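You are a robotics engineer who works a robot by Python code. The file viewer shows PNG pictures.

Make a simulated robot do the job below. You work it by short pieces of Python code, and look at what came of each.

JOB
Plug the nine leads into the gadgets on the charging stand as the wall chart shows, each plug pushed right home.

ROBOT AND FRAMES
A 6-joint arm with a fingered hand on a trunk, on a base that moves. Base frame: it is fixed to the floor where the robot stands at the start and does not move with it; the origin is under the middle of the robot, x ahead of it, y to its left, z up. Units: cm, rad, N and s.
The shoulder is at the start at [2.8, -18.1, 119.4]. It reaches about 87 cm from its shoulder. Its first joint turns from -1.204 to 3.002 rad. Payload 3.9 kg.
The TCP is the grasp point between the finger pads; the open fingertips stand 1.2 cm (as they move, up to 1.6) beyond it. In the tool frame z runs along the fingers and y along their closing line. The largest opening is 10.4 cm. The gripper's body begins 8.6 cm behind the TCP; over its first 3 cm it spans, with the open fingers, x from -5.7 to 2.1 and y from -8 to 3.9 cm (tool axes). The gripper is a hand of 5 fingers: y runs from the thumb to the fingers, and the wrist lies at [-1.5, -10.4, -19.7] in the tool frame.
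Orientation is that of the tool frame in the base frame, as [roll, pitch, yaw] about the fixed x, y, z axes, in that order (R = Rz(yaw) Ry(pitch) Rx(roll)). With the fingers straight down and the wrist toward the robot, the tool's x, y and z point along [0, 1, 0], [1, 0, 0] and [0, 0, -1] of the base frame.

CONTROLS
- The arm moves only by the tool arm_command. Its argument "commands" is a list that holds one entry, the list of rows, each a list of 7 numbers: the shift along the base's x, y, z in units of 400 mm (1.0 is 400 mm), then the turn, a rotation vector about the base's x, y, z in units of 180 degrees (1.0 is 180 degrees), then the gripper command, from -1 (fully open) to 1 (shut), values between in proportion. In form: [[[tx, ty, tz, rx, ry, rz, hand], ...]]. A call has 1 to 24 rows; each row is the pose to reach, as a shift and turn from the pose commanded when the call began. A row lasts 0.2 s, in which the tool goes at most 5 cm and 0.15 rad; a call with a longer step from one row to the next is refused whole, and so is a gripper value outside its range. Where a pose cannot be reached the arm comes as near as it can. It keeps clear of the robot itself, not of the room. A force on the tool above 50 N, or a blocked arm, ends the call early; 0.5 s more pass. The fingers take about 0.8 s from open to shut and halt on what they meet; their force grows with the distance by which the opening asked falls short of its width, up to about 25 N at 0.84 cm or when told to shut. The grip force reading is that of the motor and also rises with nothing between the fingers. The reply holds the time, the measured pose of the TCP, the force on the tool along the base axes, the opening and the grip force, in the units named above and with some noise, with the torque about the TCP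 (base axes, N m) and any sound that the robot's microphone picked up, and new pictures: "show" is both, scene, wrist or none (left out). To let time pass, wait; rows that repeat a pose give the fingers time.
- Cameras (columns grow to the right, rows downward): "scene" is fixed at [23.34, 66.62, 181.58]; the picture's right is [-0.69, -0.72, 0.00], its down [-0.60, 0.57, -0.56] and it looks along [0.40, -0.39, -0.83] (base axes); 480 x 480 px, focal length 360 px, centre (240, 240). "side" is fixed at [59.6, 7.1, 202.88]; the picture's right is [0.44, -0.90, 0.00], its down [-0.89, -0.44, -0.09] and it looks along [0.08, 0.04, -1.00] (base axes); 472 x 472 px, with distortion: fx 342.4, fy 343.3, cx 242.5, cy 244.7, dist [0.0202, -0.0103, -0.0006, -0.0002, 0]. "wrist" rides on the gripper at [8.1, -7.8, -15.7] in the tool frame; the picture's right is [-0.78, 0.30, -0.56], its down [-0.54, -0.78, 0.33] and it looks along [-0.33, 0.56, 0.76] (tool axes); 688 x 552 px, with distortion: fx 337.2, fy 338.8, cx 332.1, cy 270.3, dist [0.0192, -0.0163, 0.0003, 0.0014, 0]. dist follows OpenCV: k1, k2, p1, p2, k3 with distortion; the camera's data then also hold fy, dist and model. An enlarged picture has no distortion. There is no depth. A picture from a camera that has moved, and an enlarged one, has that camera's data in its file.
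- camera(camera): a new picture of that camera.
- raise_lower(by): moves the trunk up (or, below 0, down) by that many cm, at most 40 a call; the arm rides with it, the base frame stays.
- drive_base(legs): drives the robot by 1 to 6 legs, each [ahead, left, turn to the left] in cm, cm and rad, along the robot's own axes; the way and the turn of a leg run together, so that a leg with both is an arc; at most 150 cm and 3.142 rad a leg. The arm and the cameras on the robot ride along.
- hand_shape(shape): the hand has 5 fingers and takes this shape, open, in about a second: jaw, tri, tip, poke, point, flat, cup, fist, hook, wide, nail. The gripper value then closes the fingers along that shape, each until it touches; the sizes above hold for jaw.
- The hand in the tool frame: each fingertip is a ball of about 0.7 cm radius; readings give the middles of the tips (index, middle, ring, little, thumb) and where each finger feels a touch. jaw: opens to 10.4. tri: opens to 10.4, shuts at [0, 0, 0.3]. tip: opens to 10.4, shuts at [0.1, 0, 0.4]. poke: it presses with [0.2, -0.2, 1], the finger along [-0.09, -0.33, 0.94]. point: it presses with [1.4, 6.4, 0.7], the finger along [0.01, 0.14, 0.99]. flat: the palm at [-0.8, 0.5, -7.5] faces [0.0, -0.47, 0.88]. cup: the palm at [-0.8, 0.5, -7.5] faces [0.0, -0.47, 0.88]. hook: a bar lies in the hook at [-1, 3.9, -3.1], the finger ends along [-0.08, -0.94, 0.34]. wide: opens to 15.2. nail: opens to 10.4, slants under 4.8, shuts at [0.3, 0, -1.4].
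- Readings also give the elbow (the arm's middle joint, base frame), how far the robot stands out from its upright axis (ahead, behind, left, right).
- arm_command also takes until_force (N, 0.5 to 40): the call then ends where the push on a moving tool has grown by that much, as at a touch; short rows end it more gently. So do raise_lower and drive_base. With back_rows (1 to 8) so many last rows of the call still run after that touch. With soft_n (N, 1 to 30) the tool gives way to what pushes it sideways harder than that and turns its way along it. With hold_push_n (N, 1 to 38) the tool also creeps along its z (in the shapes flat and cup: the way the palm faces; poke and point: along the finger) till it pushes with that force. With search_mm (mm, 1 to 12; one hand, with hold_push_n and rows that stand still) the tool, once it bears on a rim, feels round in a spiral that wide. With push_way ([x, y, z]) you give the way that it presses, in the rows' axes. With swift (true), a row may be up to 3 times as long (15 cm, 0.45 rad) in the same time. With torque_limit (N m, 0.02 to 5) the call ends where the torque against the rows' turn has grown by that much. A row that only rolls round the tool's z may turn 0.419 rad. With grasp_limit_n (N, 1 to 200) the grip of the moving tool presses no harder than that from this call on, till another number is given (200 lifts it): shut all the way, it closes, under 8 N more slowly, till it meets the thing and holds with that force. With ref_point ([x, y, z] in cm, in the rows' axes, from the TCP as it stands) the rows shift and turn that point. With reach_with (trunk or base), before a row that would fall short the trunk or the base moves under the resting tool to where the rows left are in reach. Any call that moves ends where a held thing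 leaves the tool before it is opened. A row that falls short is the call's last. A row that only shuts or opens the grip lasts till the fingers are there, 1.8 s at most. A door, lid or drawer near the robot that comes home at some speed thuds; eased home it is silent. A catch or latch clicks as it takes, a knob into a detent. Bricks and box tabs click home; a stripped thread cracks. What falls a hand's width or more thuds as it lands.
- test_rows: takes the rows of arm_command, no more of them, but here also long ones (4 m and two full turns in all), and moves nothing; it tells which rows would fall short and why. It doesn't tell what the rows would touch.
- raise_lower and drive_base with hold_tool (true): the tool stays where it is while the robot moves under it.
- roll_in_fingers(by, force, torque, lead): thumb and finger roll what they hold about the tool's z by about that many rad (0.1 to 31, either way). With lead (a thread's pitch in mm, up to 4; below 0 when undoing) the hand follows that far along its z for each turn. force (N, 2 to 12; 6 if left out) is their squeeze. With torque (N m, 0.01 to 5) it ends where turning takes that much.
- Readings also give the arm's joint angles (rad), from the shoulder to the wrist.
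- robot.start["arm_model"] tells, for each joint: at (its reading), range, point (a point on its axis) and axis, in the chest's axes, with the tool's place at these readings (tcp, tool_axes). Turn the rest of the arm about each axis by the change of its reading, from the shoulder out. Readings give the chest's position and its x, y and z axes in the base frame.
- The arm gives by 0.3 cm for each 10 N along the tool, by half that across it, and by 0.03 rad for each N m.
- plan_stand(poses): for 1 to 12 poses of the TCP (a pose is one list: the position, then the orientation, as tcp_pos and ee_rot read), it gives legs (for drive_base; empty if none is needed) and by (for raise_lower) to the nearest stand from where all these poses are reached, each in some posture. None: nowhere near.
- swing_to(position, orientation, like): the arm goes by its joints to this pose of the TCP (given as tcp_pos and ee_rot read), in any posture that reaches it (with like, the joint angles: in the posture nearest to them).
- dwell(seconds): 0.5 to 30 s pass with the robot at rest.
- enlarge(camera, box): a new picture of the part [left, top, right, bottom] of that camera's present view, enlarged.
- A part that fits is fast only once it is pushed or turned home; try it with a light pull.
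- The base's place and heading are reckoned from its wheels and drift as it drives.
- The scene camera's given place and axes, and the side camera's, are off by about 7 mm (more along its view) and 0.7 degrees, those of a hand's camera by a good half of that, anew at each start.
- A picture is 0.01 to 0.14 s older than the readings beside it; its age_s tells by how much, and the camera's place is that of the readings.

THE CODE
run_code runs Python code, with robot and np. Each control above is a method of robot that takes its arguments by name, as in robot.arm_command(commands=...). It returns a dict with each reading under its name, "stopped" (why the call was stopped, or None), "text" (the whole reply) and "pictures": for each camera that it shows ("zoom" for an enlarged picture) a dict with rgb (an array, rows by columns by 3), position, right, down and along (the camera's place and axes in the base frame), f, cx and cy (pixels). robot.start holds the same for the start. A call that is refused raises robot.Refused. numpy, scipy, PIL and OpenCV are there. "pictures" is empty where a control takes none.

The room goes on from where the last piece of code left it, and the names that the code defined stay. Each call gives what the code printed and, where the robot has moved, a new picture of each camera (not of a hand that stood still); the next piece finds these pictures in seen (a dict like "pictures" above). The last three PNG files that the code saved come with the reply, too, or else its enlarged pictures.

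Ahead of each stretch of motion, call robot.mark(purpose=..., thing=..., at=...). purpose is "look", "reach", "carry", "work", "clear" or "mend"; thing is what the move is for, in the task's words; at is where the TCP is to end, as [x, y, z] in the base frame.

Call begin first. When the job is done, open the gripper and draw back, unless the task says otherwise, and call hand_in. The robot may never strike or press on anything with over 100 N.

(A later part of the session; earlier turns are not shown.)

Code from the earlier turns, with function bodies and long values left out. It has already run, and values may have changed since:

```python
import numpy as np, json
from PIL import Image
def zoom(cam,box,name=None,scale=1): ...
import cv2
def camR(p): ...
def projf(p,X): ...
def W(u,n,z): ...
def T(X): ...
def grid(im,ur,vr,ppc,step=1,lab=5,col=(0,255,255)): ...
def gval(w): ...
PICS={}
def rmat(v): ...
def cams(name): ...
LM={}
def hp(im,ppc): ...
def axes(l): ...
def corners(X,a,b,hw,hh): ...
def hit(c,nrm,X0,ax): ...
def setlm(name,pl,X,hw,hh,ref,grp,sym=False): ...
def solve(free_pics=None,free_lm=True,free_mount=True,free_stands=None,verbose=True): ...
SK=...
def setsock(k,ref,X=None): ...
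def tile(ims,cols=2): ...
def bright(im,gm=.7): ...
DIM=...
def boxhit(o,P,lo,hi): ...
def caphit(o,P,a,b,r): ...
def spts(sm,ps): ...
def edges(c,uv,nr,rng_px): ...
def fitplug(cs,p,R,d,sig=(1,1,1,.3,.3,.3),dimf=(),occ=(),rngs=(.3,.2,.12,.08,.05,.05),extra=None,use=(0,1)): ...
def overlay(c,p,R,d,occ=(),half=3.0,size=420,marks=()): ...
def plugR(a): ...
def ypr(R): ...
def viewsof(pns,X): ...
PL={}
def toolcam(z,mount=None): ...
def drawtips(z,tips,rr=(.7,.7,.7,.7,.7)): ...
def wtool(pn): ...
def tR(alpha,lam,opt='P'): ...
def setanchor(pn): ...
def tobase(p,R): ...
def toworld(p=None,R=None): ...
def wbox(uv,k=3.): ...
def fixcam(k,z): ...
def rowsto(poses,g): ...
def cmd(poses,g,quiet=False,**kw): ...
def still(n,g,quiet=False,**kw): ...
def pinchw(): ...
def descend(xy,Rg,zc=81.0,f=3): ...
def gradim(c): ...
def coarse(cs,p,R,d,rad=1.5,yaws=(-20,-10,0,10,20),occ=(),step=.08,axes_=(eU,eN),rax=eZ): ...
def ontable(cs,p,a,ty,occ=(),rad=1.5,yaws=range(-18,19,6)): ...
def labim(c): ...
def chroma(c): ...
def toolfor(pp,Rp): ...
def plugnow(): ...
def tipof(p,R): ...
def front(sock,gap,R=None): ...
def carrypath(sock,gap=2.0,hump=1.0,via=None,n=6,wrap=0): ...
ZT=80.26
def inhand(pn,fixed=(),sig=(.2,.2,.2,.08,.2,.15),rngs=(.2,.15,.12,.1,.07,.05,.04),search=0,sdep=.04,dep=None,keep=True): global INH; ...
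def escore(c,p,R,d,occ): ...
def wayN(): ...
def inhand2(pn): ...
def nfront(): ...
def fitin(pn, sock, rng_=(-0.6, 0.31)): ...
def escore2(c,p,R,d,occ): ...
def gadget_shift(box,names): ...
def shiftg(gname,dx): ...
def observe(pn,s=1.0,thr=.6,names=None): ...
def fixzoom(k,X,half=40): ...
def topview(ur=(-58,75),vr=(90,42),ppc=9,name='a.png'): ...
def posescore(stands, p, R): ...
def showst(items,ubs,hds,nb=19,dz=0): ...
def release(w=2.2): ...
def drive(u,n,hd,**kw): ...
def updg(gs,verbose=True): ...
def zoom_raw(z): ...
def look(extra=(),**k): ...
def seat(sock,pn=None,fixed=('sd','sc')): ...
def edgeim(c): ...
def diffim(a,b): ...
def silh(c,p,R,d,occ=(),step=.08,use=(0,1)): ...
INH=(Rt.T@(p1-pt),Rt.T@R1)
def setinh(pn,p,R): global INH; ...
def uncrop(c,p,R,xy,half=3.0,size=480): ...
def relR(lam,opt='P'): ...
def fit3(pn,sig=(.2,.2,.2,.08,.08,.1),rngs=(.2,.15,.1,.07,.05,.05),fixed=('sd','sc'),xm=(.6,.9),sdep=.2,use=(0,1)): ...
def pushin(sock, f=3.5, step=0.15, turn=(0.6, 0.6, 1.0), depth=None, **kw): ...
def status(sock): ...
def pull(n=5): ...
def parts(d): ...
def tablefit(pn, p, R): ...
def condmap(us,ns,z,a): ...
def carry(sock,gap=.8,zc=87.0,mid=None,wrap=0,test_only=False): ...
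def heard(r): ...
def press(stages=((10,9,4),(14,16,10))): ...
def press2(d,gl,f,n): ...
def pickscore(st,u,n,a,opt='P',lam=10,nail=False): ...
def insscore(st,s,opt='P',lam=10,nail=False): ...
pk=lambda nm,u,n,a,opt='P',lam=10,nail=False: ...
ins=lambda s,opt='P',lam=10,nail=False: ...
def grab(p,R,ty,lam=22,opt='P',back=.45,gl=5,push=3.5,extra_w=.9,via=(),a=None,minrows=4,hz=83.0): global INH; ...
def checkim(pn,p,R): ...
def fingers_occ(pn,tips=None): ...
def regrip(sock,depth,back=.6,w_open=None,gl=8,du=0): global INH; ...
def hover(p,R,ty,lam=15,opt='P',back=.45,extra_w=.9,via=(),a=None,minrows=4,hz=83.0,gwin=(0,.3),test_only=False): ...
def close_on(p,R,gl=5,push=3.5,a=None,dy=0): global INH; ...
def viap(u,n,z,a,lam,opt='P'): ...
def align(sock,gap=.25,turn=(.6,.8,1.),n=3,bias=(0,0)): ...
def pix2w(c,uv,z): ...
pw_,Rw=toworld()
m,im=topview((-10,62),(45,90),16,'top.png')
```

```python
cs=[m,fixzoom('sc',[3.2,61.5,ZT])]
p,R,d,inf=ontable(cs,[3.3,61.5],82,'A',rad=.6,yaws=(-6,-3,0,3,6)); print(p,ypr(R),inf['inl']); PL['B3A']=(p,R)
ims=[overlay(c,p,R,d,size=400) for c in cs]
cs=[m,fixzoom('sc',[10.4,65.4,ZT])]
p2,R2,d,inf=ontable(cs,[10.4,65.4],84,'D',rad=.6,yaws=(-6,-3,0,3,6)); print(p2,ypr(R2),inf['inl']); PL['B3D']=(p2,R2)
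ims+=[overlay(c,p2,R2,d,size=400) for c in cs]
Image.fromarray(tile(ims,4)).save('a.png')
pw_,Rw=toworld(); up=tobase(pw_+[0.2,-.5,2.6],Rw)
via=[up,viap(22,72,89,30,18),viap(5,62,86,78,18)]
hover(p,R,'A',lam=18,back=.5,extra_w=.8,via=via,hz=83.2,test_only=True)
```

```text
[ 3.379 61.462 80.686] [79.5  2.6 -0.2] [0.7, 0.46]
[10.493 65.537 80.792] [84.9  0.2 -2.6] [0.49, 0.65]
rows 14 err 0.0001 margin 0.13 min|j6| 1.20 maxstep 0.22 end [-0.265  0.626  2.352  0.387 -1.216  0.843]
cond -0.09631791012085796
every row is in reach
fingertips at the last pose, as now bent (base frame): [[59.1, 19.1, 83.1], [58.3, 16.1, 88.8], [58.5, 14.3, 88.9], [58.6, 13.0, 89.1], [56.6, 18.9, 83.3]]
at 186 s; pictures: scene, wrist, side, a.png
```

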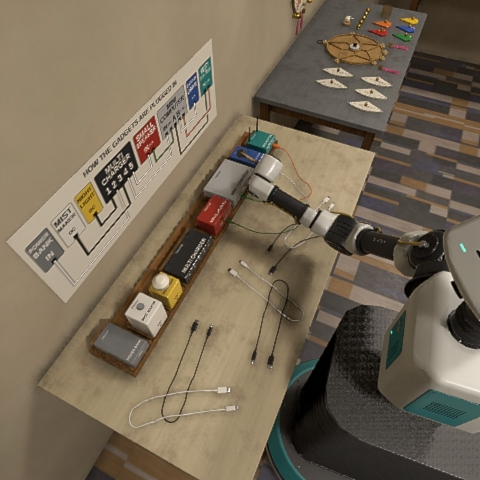

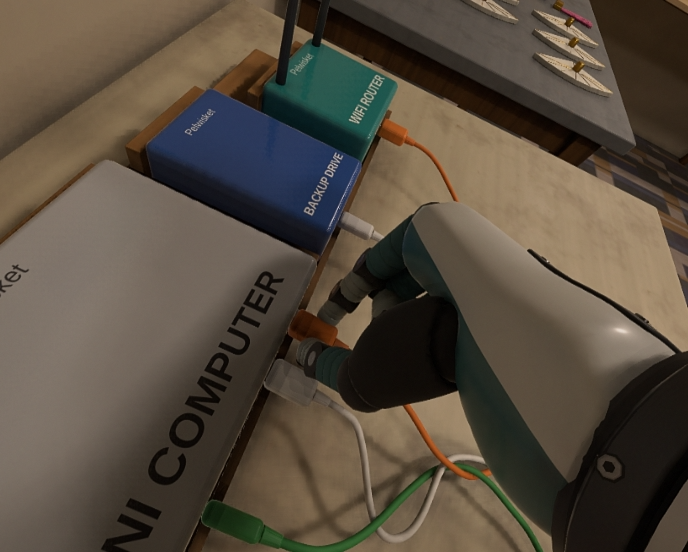

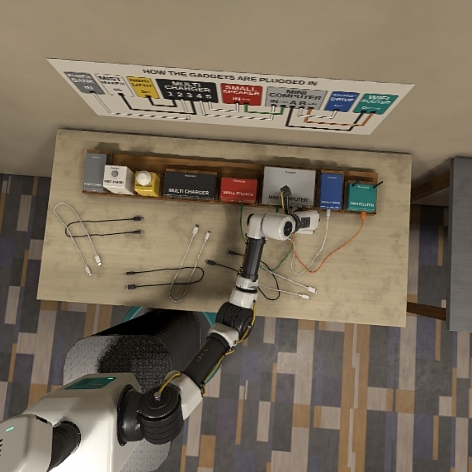

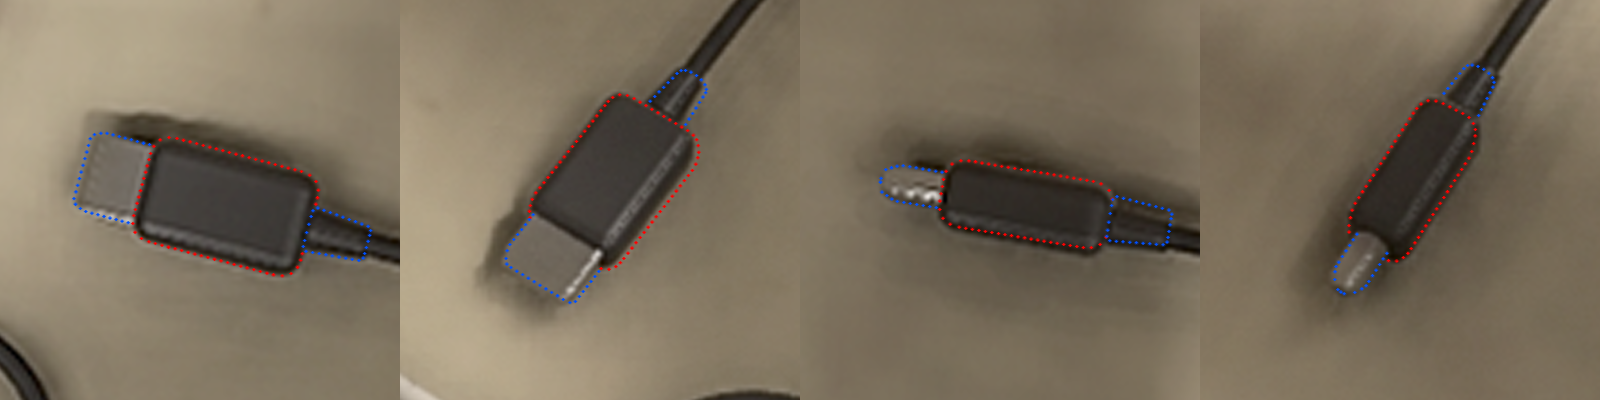

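```python
def letgo(sock,w=None,n=3,du=0):
    d=DIM[SK[sock]]; pw_,Rw=toworld(); dl=np.array([LM['s_'+sock]['X'][0]-pinchw()[0]+du,0,0]); print('centre by',dl)
    return cmd([tobase(pw_+dl*min(1,i/2),Rw) for i in range(1,n+1)],gval(w or d['w']+.3),quiet=True)
robot.mark(purpose='clear',thing='orange plug in computer LAN',at=list(W(*(pw_+[0,-1,3]))))
r=letgo('PLAN',du=.05); print(r['gripper_width'],T(r['ft_force']),r.get('touch'))
pw_,Rw=toworld(); up=tobase(pw_+[0,-.5,2.6],Rw)
via=[up,viap(22,72,89,30,18),viap(5,62,86,78,18)]
robot.mark(purpose='reach',thing='black lead 3, USB plug',at=list(W(3.9,61.4,81.2)))
hover(p,R,'A',lam=18,back=.5,extra_w=.8,via=via,hz=83.2,gwin=(.3,.7))
pn=look(extra=[p]); cs=viewsof([pn],p)
p1,R1,d,inf=ontable(cs,p[:2],ypr(R)[0],'A',occ=fingers_occ(pn),rad=.5,yaws=(-3,0,3)); print(p1,ypr(R1),inf['inl'])
updg(['PC'])
Image.fromarray(tile([overlay(cs[0],p1,R1,d,fingers_occ(pn),size=330,half=3)]+seat('PLAN')+seat('PBB')+seat('OUT'),4)).save('a.png')
```

```text
centre by [0.339 0.    0.   ]
1.7 [-0.684 -0.377  0.4  ] [None, None, None, None, [0.27, -0.89, 0.28]]
rows 14 err 0.0001 margin 0.13 min|j6| 1.20 maxstep 0.22 end [-0.264  0.63   2.345  0.392 -1.21   0.843]
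cond -0.09958111330341389
w 2.39 None pinch [ 4.025 61.383 83.261]
w63 n 28 jit [0.034 0.103 0.06  0.    0.001 0.002] tool [ 4.112 61.432 83.424]
[ 3.387 61.47  80.648] [79.2  0.1 -3.2] [0.88]
PC shift [-0.064  0.012] turn -0.64 deg 4
PLAN gap 0.09 off [-0.139  0.022] [0.7 0.4 0.7] [0.34, 0.46]
PBB gap 0.07 off [-0.093 -0.085] [-4.1 -2.6 -1.4] [0.71, 0.67]
OUT gap -0.02 off [ 0.038 -0.039] [-0.9 -1.7  0.1] [0.79, 0.68]
at 190 s; pictures: scene, wrist, side, a.png
```

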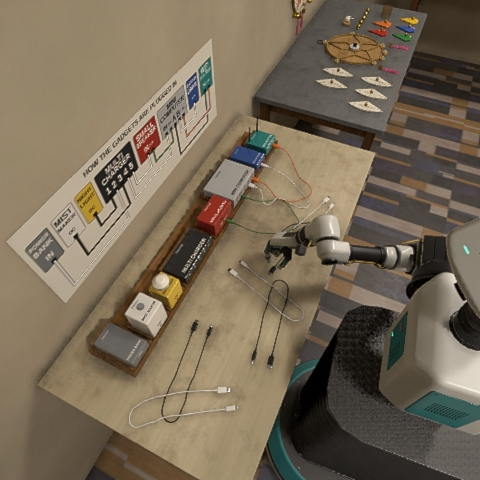

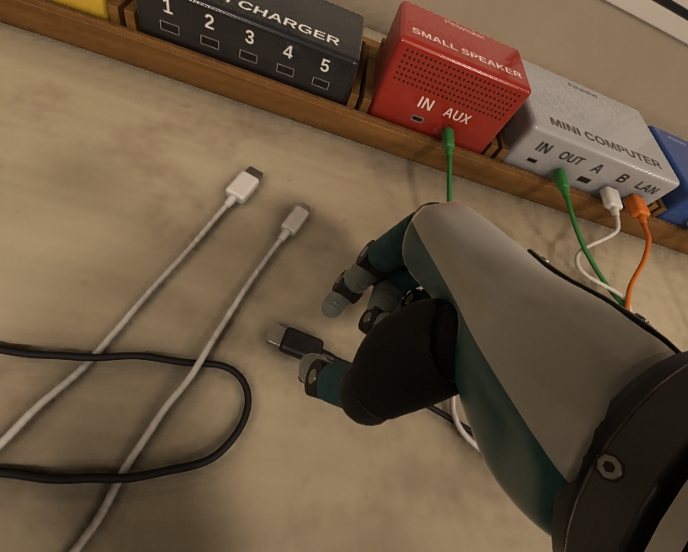

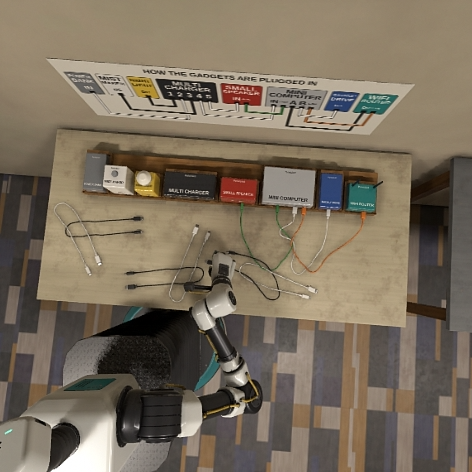

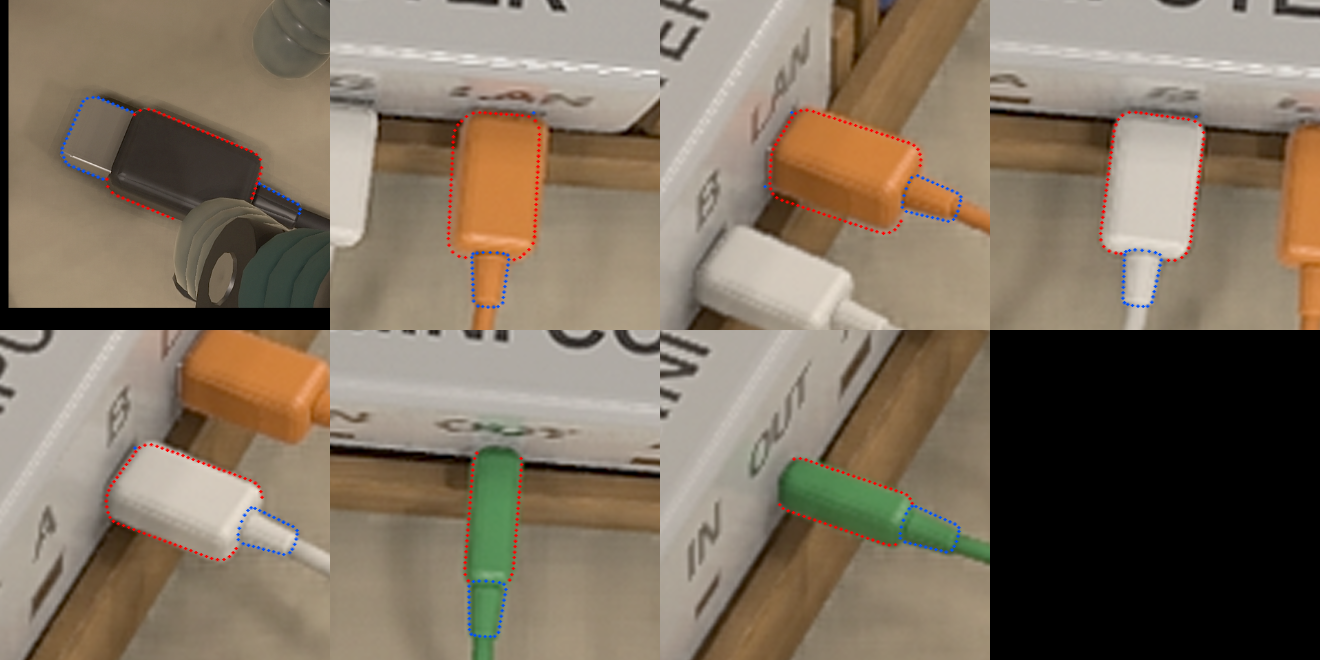

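```python
p=(p+p1)/2; p[2]=ZT+.445; R=plugR(79.3)
close_on(p,R,gl=7,push=7)
pn=look(); p,R,im=tablefit(pn,p,R); Image.fromarray(im).save('a.png')
carry('PA',gap=.6,mid=[[8,63,85,62],[17,70,87.3,25],[26.5,76,87,2]],test_only=True)
```

```text
t 192.8 tcp [ 3.682 61.073 81.27 ] F [ 0.154 -0.704  1.1  ] w 2.44 gf 0.0 q [-0.253  0.543  2.302  0.361 -1.206  0.761] stop stopped in row 9: the force on the tool changed by as much as was asked; the commanded pose now lies on the row's line, as far along as the tool got
    ['touch: [[-0.48, 1.97, 1.18], -, -, -, [-0.48, -2.14, 1.1]]', "joints allow a turn about the tool's z of: [1.222, -2.443]", "stopped in row 9: the force on the tool changed by as much as was asked; the commanded pose now lies on the row's line, as far along as the tool got"]
pinch at [ 3.784 61.275 81.143]
t 194.7 tcp [ 3.753 61.034 81.15 ] F [ 0.69  -2.631  7.1  ] w 1.07 gf 7.4 q [-0.255  0.546  2.3    0.363 -1.204  0.763] stop None
    ['mean force: [-2.06, -1.03, 6.71]', 'touch: [[0.08, 0.59, 0.39], -, -, -, [-0.32, -1.38, 0.81]]', "joints allow a turn about the tool's z of: [1.222, -2.443]"]
[[0.09, 1.01, 0.47], [-0.87, -0.27, -5.46], [-2.63, -0.64, -6.38], [-3.64, -0.71, -6.83], [0.12, -1.54, 0.25]]
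w64 n 19 jit [0.061 0.092 0.035 0.    0.    0.001] tool [ 3.956 61.359 81.229]
plug [ 3.349 61.237 80.706] [80.1 -0.1 -0. ] [0.87] inhand [ 0.385 -0.226  0.676] tips in plug frame [-0.452 -1.225  0.277 -0.476  1.325  0.506]
rows 13 err 0.0001 margin 0.16 min|j6| 1.18 maxstep 0.19 end [ 0.585  0.451  1.244 -0.233 -1.478  1.598]
cond -0.1405826777986331
every row is in reach
fingertips at the last pose, as now bent (base frame): [[85.0, 1.9, 84.1], [81.9, 2.1, 89.4], [80.1, 1.7, 89.8], [79.0, 1.4, 89.9], [84.0, 4.3, 84.2]]
at 195 s; pictures: scene, wrist, side, a.png
```

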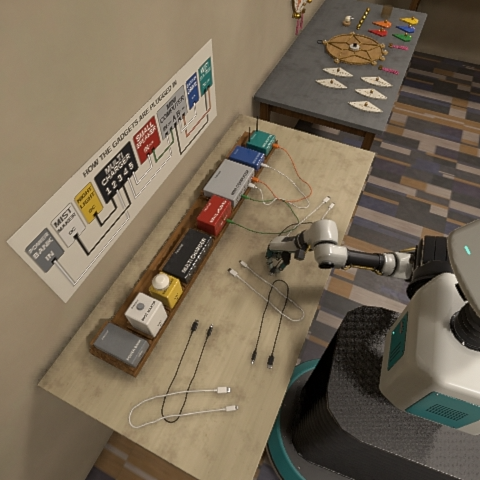

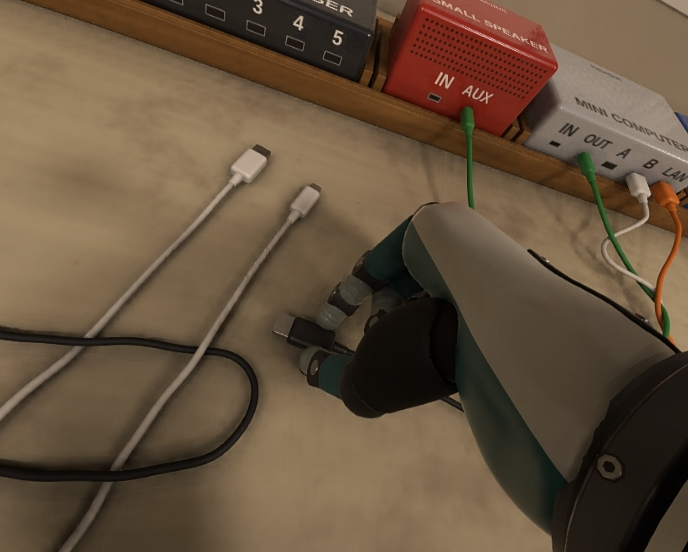

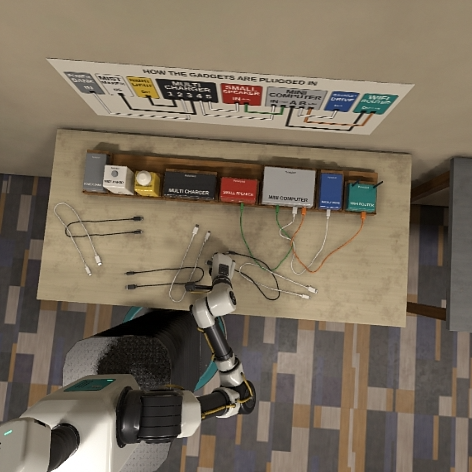

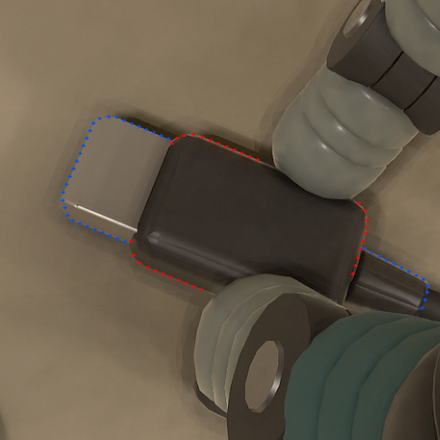

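```python
robot.mark(purpose='carry',thing='black lead 3, USB plug to computer A',at=list(W(28.4,79.6,84.7)))
carry('PA',gap=.6,mid=[[8,63,85,62],[17,70,87.3,25],[27,76,87,2]])
updg(['PC']); pn=look(); I0=(INH[0].copy(),INH[1].copy()); p,R=fit3(pn,fixed=('sd',),xm=(.7,),sdep=.08); checkim(pn,p,R); print(LM['s_PA']['X'])
```

```text
rows 13 err 0.0001 margin 0.16 min|j6| 1.18 maxstep 0.19 end [ 0.585  0.451  1.244 -0.233 -1.478  1.598]
cond -0.14052428324531238
t 197.9 tcp [28.276 79.715 84.12 ] F [-0.984 -0.045 -0.6  ] w 0.95 gf 3.2 q [ 0.579  0.447  1.253 -0.243 -1.482  1.602] stop None
    ['touch: [[0.1, 0.72, 0.38], -, -, -, [0.02, -0.94, 0.54]]', "joints allow a turn about the tool's z of: [1.047, -2.793]"]
PC shift [-0.064  0.01 ] turn -0.62 deg 4
w65 n 9 jit [ 0.073  0.134  0.077  0.001 -0.    -0.002] tool [28.677 79.878 84.11 ]
plug [28.505 80.483 83.542] [-0.6  0.9  4.9] tip [28.529 82.697 83.578] [0.89, 0.6] inhand [ 0.398 -0.179  0.726]
[28.286 83.052 84.252]
at 198 s; pictures: scene, wrist, side, a.png, b.png
```

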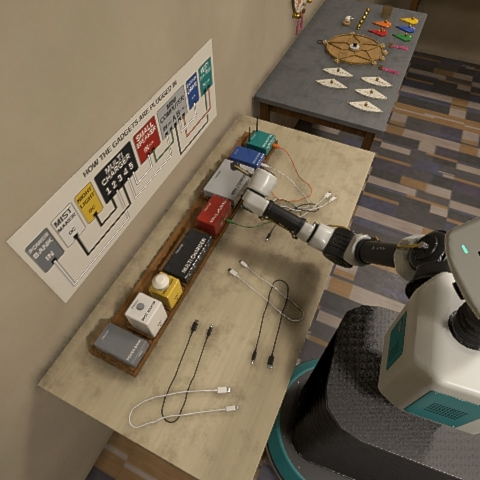

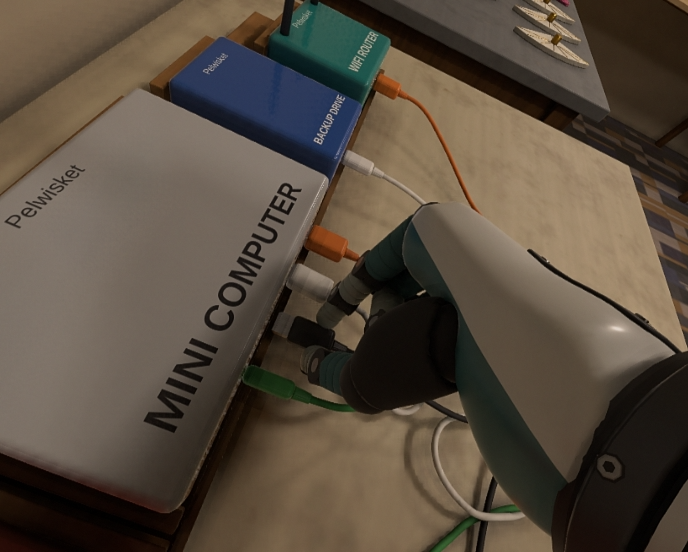

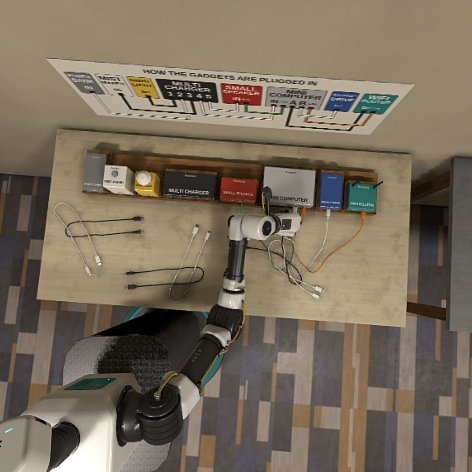

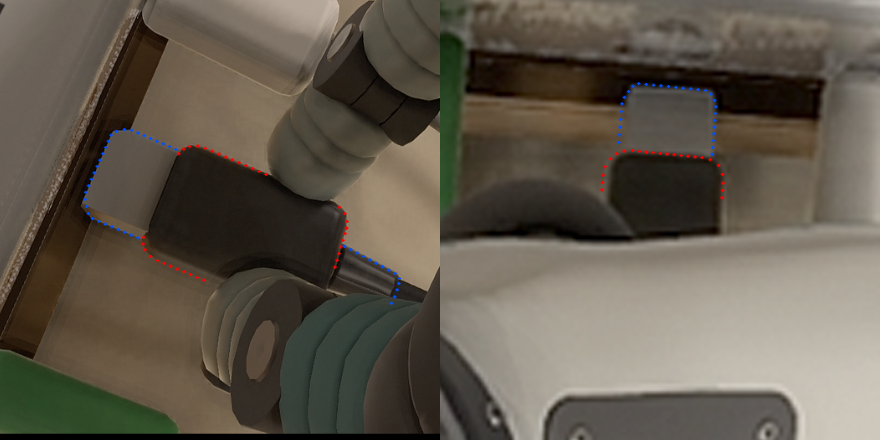

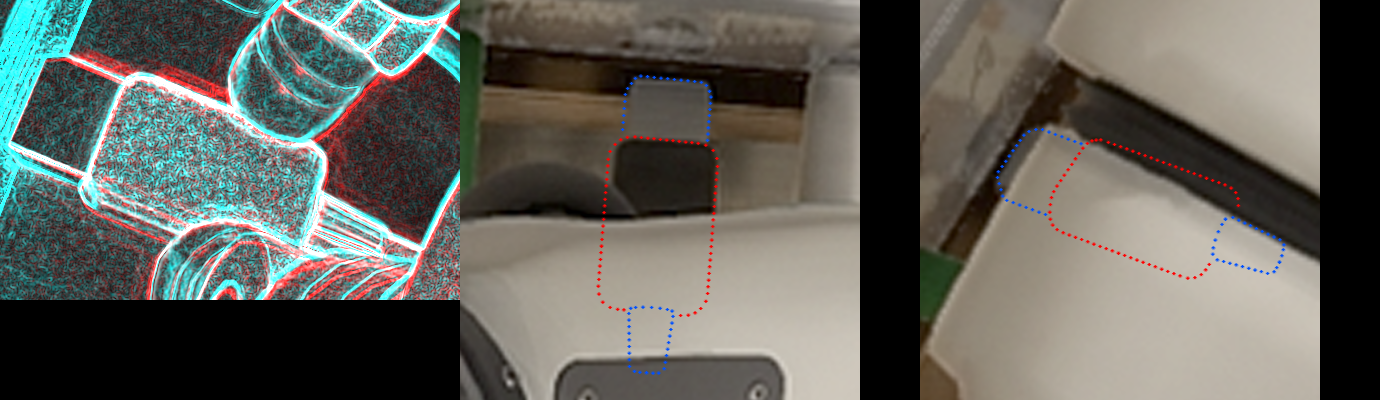

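```python
robot.mark(purpose='work',thing='black USB plug into computer A',at=list(W(28.3,81.3,84.7)))
align('PA',gap=.28,turn=(.5,.5,.8))
pn=look(); p,R=fit3(pn,fixed=('sd',),xm=(.7,),sdep=.04); print(tipof(p,R)-LM['s_PA']['X'])
```

```text
t 199.9 tcp [28.011 79.615 85.02 ] F [-0.15   0.166  0.   ] w 1.08 gf 3.0 q [ 0.574  0.435  1.278 -0.295 -1.492  1.587] stop None
    ['touch: [[0.16, 0.68, 0.51], -, -, -, [-0.01, -0.89, 0.5]]', "joints allow a turn about the tool's z of: [1.047, -2.793]"]
w66 n 10 jit [-0.042 -0.027  0.064 -0.001 -0.001  0.001] tool [28.495 79.775 84.979]
plug [28.415 80.402 84.418] [-0.2  2.1  3.4] tip [28.421 82.615 84.5  ] [0.87, 0.66] inhand [ 0.427 -0.106  0.722]
[ 0.134 -0.437  0.248]
at 201 s; pictures: scene, wrist, side, a.png
```

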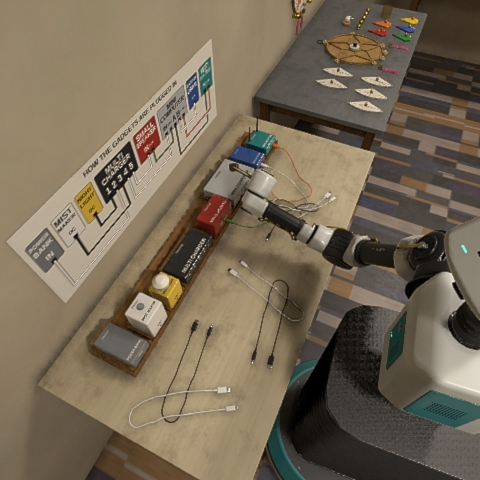

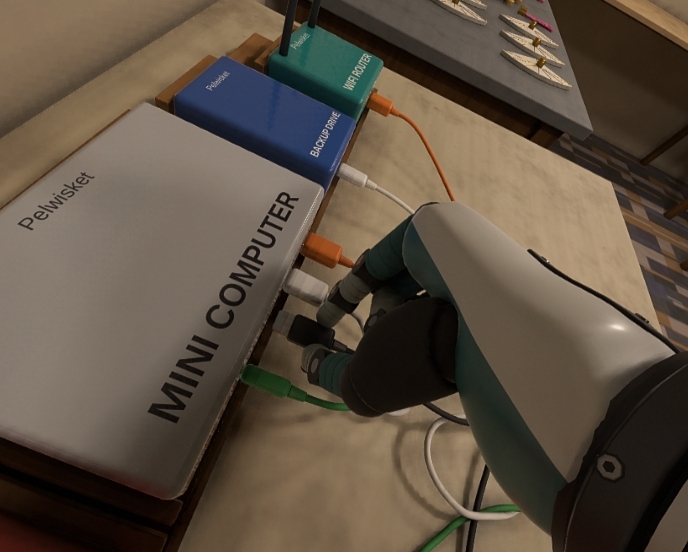

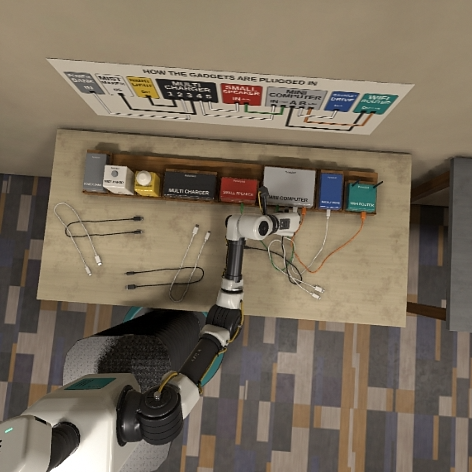

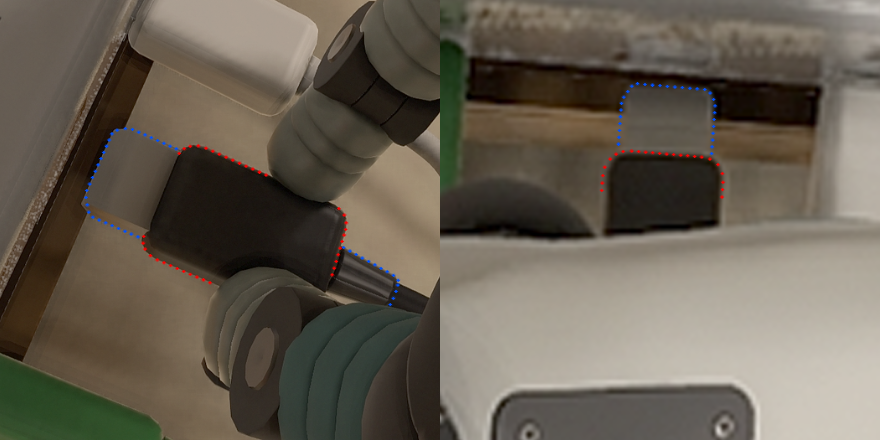

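```python
pushin('PA',f=3.0,depth=.5,turn=(.5,.5,.5))
p,R=status('PA')
```

```text
t 202.4 tcp [27.764 80.248 85.02 ] F [-0.813 -0.434 -0.8  ] w 0.01 gf 3.5 q [ 0.607  0.407  1.225 -0.353 -1.484  1.571] stop stopped in row 6: the held thing left the tool; the commanded pose is now the measured one
    ["joints allow a turn about the tool's z of: [1.047, -2.793]", 'stopped in row 6: the held thing left the tool; the commanded pose is now the measured one']
tip-socket [-0.099  0.187  0.185] home at 0.93
PC shift [-0.064  0.013] turn -0.64 deg 4
w67 n 10 jit [ 0.032  0.097 -0.026 -0.    -0.    -0.001] tool [28.23  80.389 84.975]
fit 2.06 [28.212 80.338 84.228] [0.2 0.5 1.2] tip-socket [-0.082 -0.501 -0.004] depth by centre -0.50 of 0.93 [0.21] inhand [-0.262 -0.072  0.699]
at 202 s; pictures: scene, wrist, side, a.png
```

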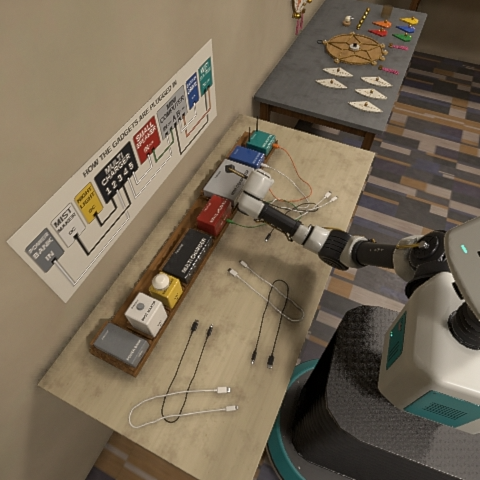

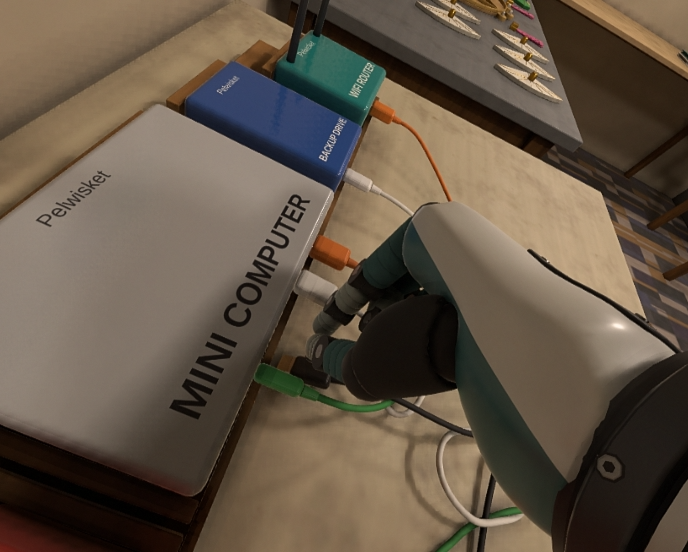

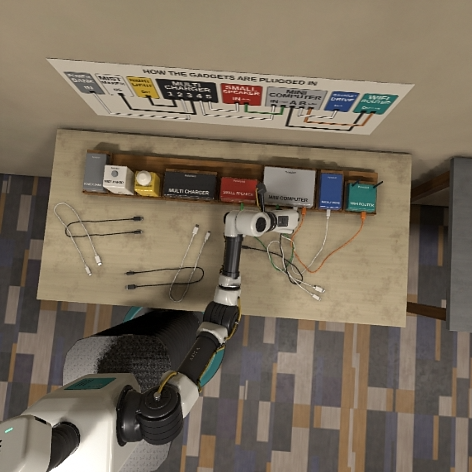

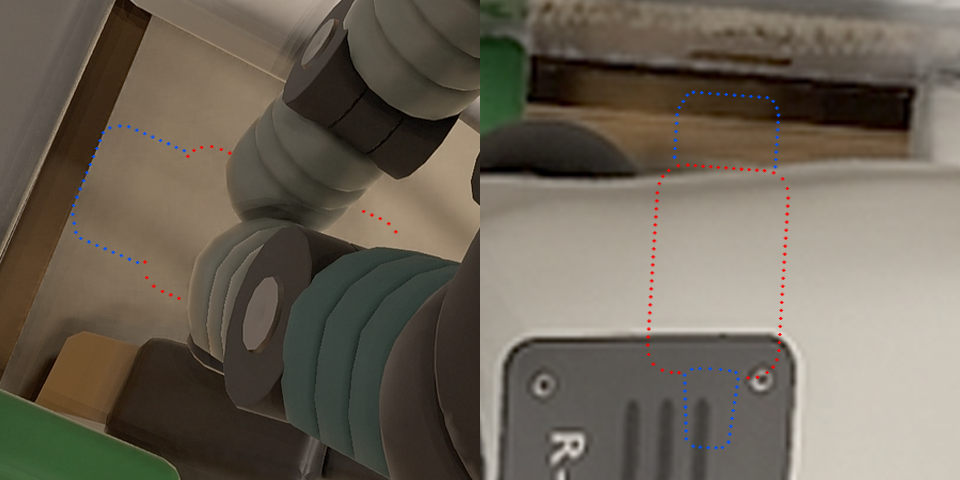

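```python
def toolray(pn,uv,x):
    c=cams(pn)[0]; pt,Rt=wtool(pn); K=np.array([[c['f'],0,c['cx']],[0,c.get('fy',c['f']),c['cy']],[0,0,1.]]); d=c.get('dist'); d=None if d is None else np.array(d,float)
    n=cv2.undistortPoints(np.array([[uv]],float),K,d)[0,0]; v=Rt.T@camR(c)@np.r_[n,1]; o=Rt.T@(c['position']-pt); return o+v*(x-o[0])/v[0]
def toolcrop(pn,xpl=0.35,yr=(-5,5),zr=(-7,1.5),ppc=60):
    c=cams(pn)[PICS[pn]['pinch']]; c0=cams(pn)[0]; pt,Rt=wtool(pn)
    ys=np.arange(*yr,1/ppc); zs=np.arange(*zr,1/ppc); Y,Z_=np.meshgrid(ys,zs); P=np.stack([np.full_like(Y,xpl),Y,Z_],-1).reshape(-1,3)@Rt.T+pt
    out=[]
    for cc in (c0,c):
        uv=(projf(cc,P)-.5).reshape(len(zs),len(ys),2).astype(np.float32); out.append(cv2.remap(cc['rgb'],uv[...,0],uv[...,1],cv2.INTER_CUBIC))
    im=np.where(out[1].sum(2,keepdims=True)>0,out[1],out[0]); return grid(np.ascontiguousarray(im),yr,zr,ppc)
Image.fromarray(tile([bright(toolcrop('w50',1.05)),bright(toolcrop('w66',0.75))],2)).save('a.png')
print(toolray('w50',[315,388.],1.05),toolray('w50',[349,279.],1.05))
a=zoom('wrist',[250,320,370,420]); Image.fromarray(bright(cv2.resize(a['rgb'],(840,700),interpolation=cv2.INTER_CUBIC))).save('b.png')
```

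```text
[ 1.05  -3.702 -2.851] [ 1.05   2.141 -2.693]
at 202 s; pictures: a.png, b.png
```

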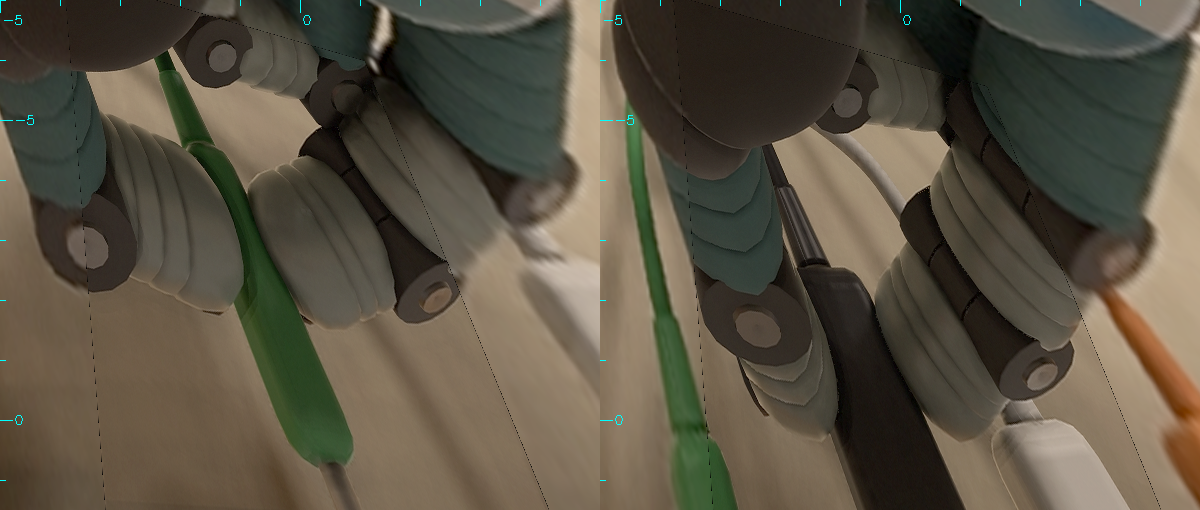

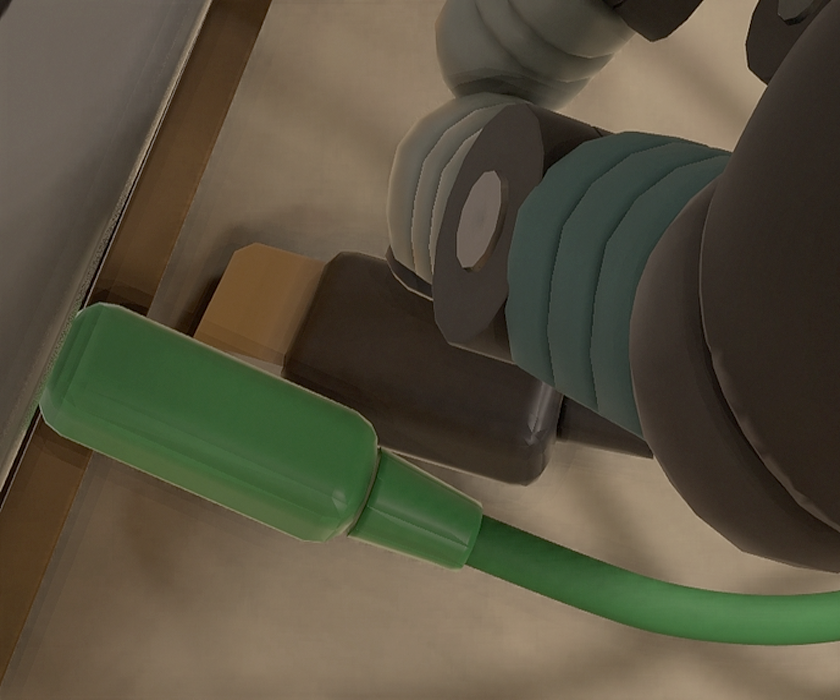

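```python
pn='w67'; X=np.array([28.3,79.3,80.8]); cs=viewsof([pn],X); d=DIM['A']; occ=fingers_occ(pn); ims=[]
c=cs[0]
z=zoom('wrist',[240,300,400,440]); cz=dict(z); c0=cams(pn)[0]
for k in ('position','right','down','along'): cz[k]=c0[k]
print(pix2w(c0,[250+245/7,320+245/7],81.0),pix2w(c0,[250+545/7,320+480/7],81.0))
for roll in (0,30,60,90,-30,-60):
    h=(d['w']*abs(np.sin(np.radians(roll)))+d['h']*abs(np.cos(np.radians(roll))))/2
    R=plugR(0)@rmat(np.array([np.radians(roll),0,0])); p=pix2w(c0,[250+420/7,320+365/7],ZT+h)
    p,R=coarse([cz],p,R,d,.8,(-20,-10,0,10,20))
    p,R,_,inf=fitplug([cz],p,R,d,sig=(.3,.3,.1,.15,.1,.15),occ=occ,rngs=(.15,.1,.08,.05,.05)); print(roll,p,ypr(R),inf['inl'],escore2(cz,p,R,d,occ)); ims.append(bright(overlay(cz,p,R,d,size=400,half=2.6)))
Image.fromarray(tile(ims,3)).save('a.png')
m,im=topview((0,62),(45,90),18,'top.png')
```

```text
[27.864 81.695 81.   ] [26.931 78.385 81.   ]
0 [27.713 79.615 80.711] [-0.3 -2.  -1. ] [0.33] 3.03259015083313
30 [27.361 79.716 81.007] [-3.2 -0.2 26.7] [0.39] 3.0302798748016357
60 [27.289 79.737 81.115] [-1.8 -7.2 56.6] [0.39] 2.903153419494629
90 [27.252 79.721 81.127] [-10.3  -1.2  92.6] [0.29] 2.836638927459717
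-30 [27.598 79.654 81.037] [  0.8  -1.5 -28.6] [0.33] 3.1520721912384033
-60 [27.315 79.66  81.135] [ -2.9  -0.3 -65.4] [0.38] 3.2580602169036865
at 202 s; pictures: a.png, top.png
```

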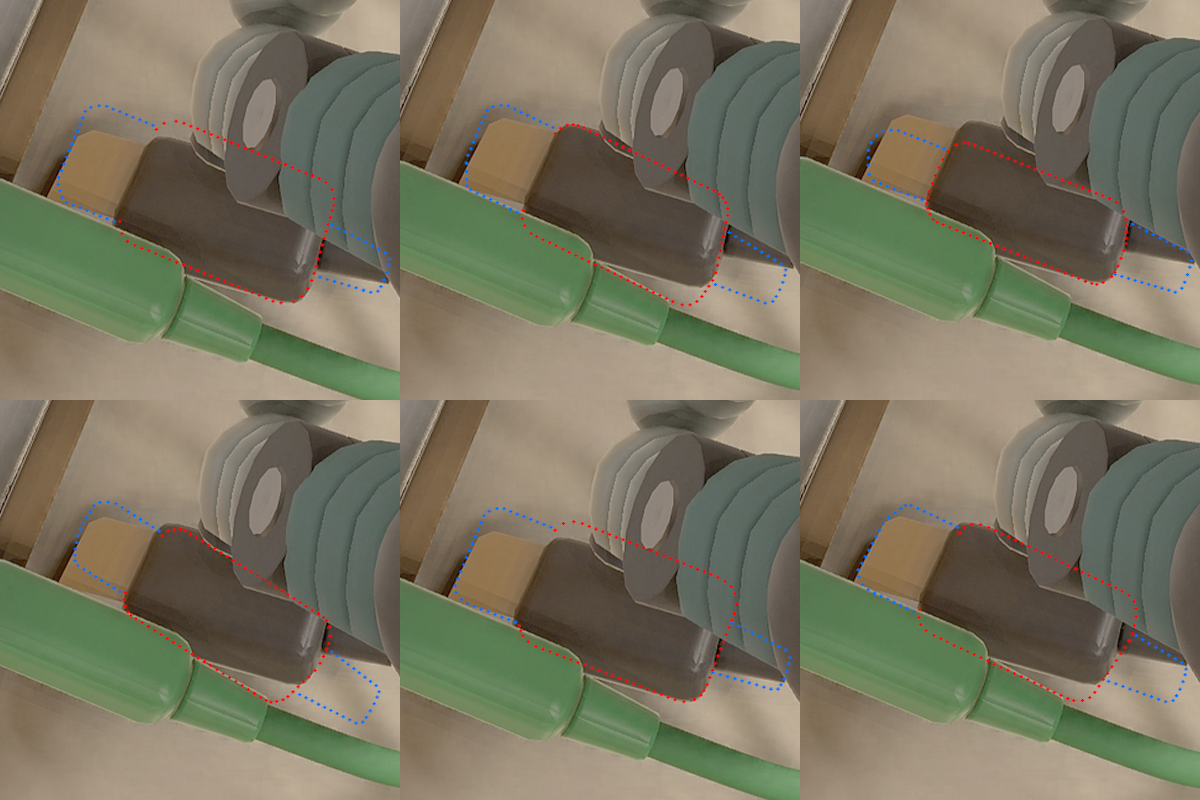

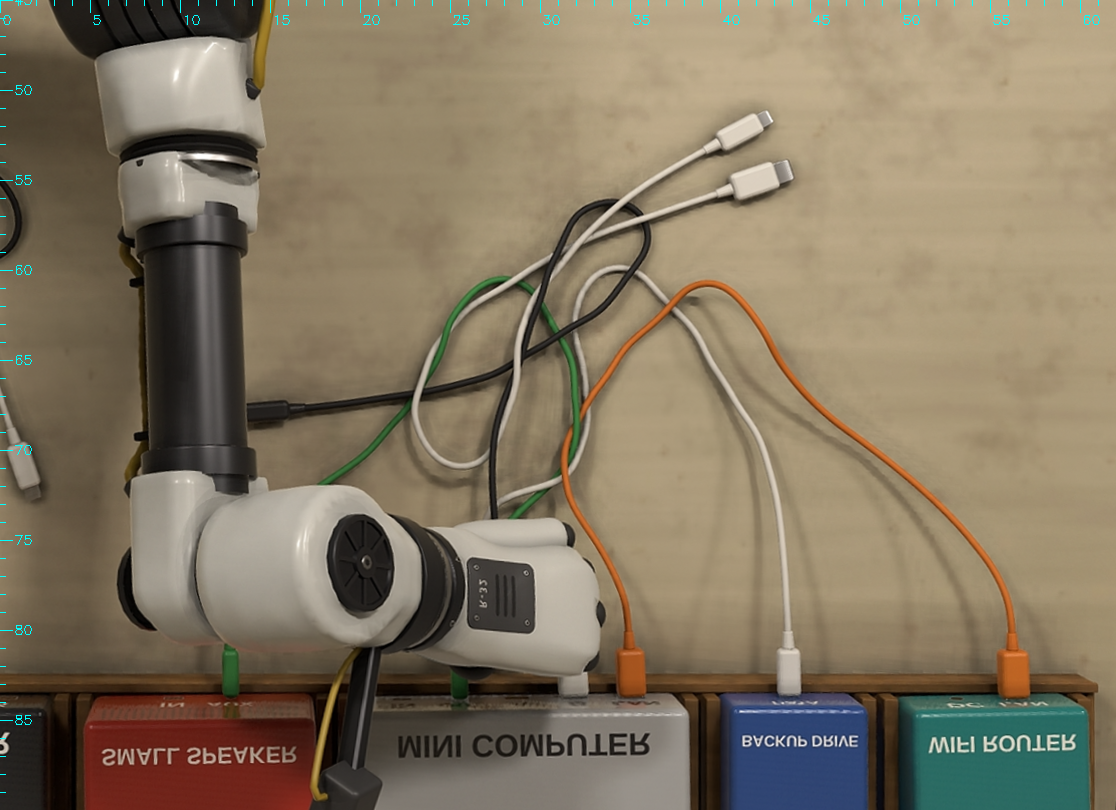

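```python
ims=[]
for pit in (-15,-25,-35):
  for roll in (0,25):
    R=plugR(-3)@rmat(np.array([0,np.radians(-pit),0]))@rmat(np.array([np.radians(roll),0,0])); h=2.2*np.sin(np.radians(-pit))+.22+.55*np.sin(np.radians(roll))
    p=pix2w(c0,[250+420/7,320+365/7],ZT+h)
    p,R=coarse([cz],p,R,d,.8,(-10,-5,0,5,10))
    p,R,_,inf=fitplug([cz],p,R,d,sig=(.15,.3,.15,.2,.15,.15),occ=occ,rngs=(.15,.1,.08,.05,.05)); print(pit,roll,p,ypr(R),inf['inl'],escore2(cz,p,R,d,occ)); ims.append(bright(overlay(cz,p,R,d,size=400,half=2.6)))
Image.fromarray(tile(ims,3)).save('a.png')
Image.fromarray(cv2.resize(fixzoom('sc',X,half=25)['rgb'],(600,600))).save('b.png')
a=zoom('wrist',[240,260,540,552]); Image.fromarray(bright(cv2.resize(a['rgb'],(900,876),interpolation=cv2.INTER_CUBIC))).save('c.png')
```

```text
-15 0 [27.556 79.689 81.071] [ -3.9 -19.   -6.7] [0.42] 3.312622308731079
-15 25 [27.245 79.672 81.277] [ -8.4 -14.8  29.1] [0.34] 3.130955457687378
-25 0 [27.449 79.751 81.444] [ -7.6 -23.6  -6.4] [0.45] 3.1707112789154053
-25 25 [27.456 79.767 81.619] [  4.4 -22.9  27.2] [0.41] 3.172093391418457
-35 0 [26.419 79.903 81.759] [  0.4 -37.5   0.5] [0.29] 2.396315574645996
-35 25 [27.39  79.8   81.932] [  4.5 -23.5  31.1] [0.42] 3.458805799484253
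at 202 s; pictures: a.png, b.png, c.png
```

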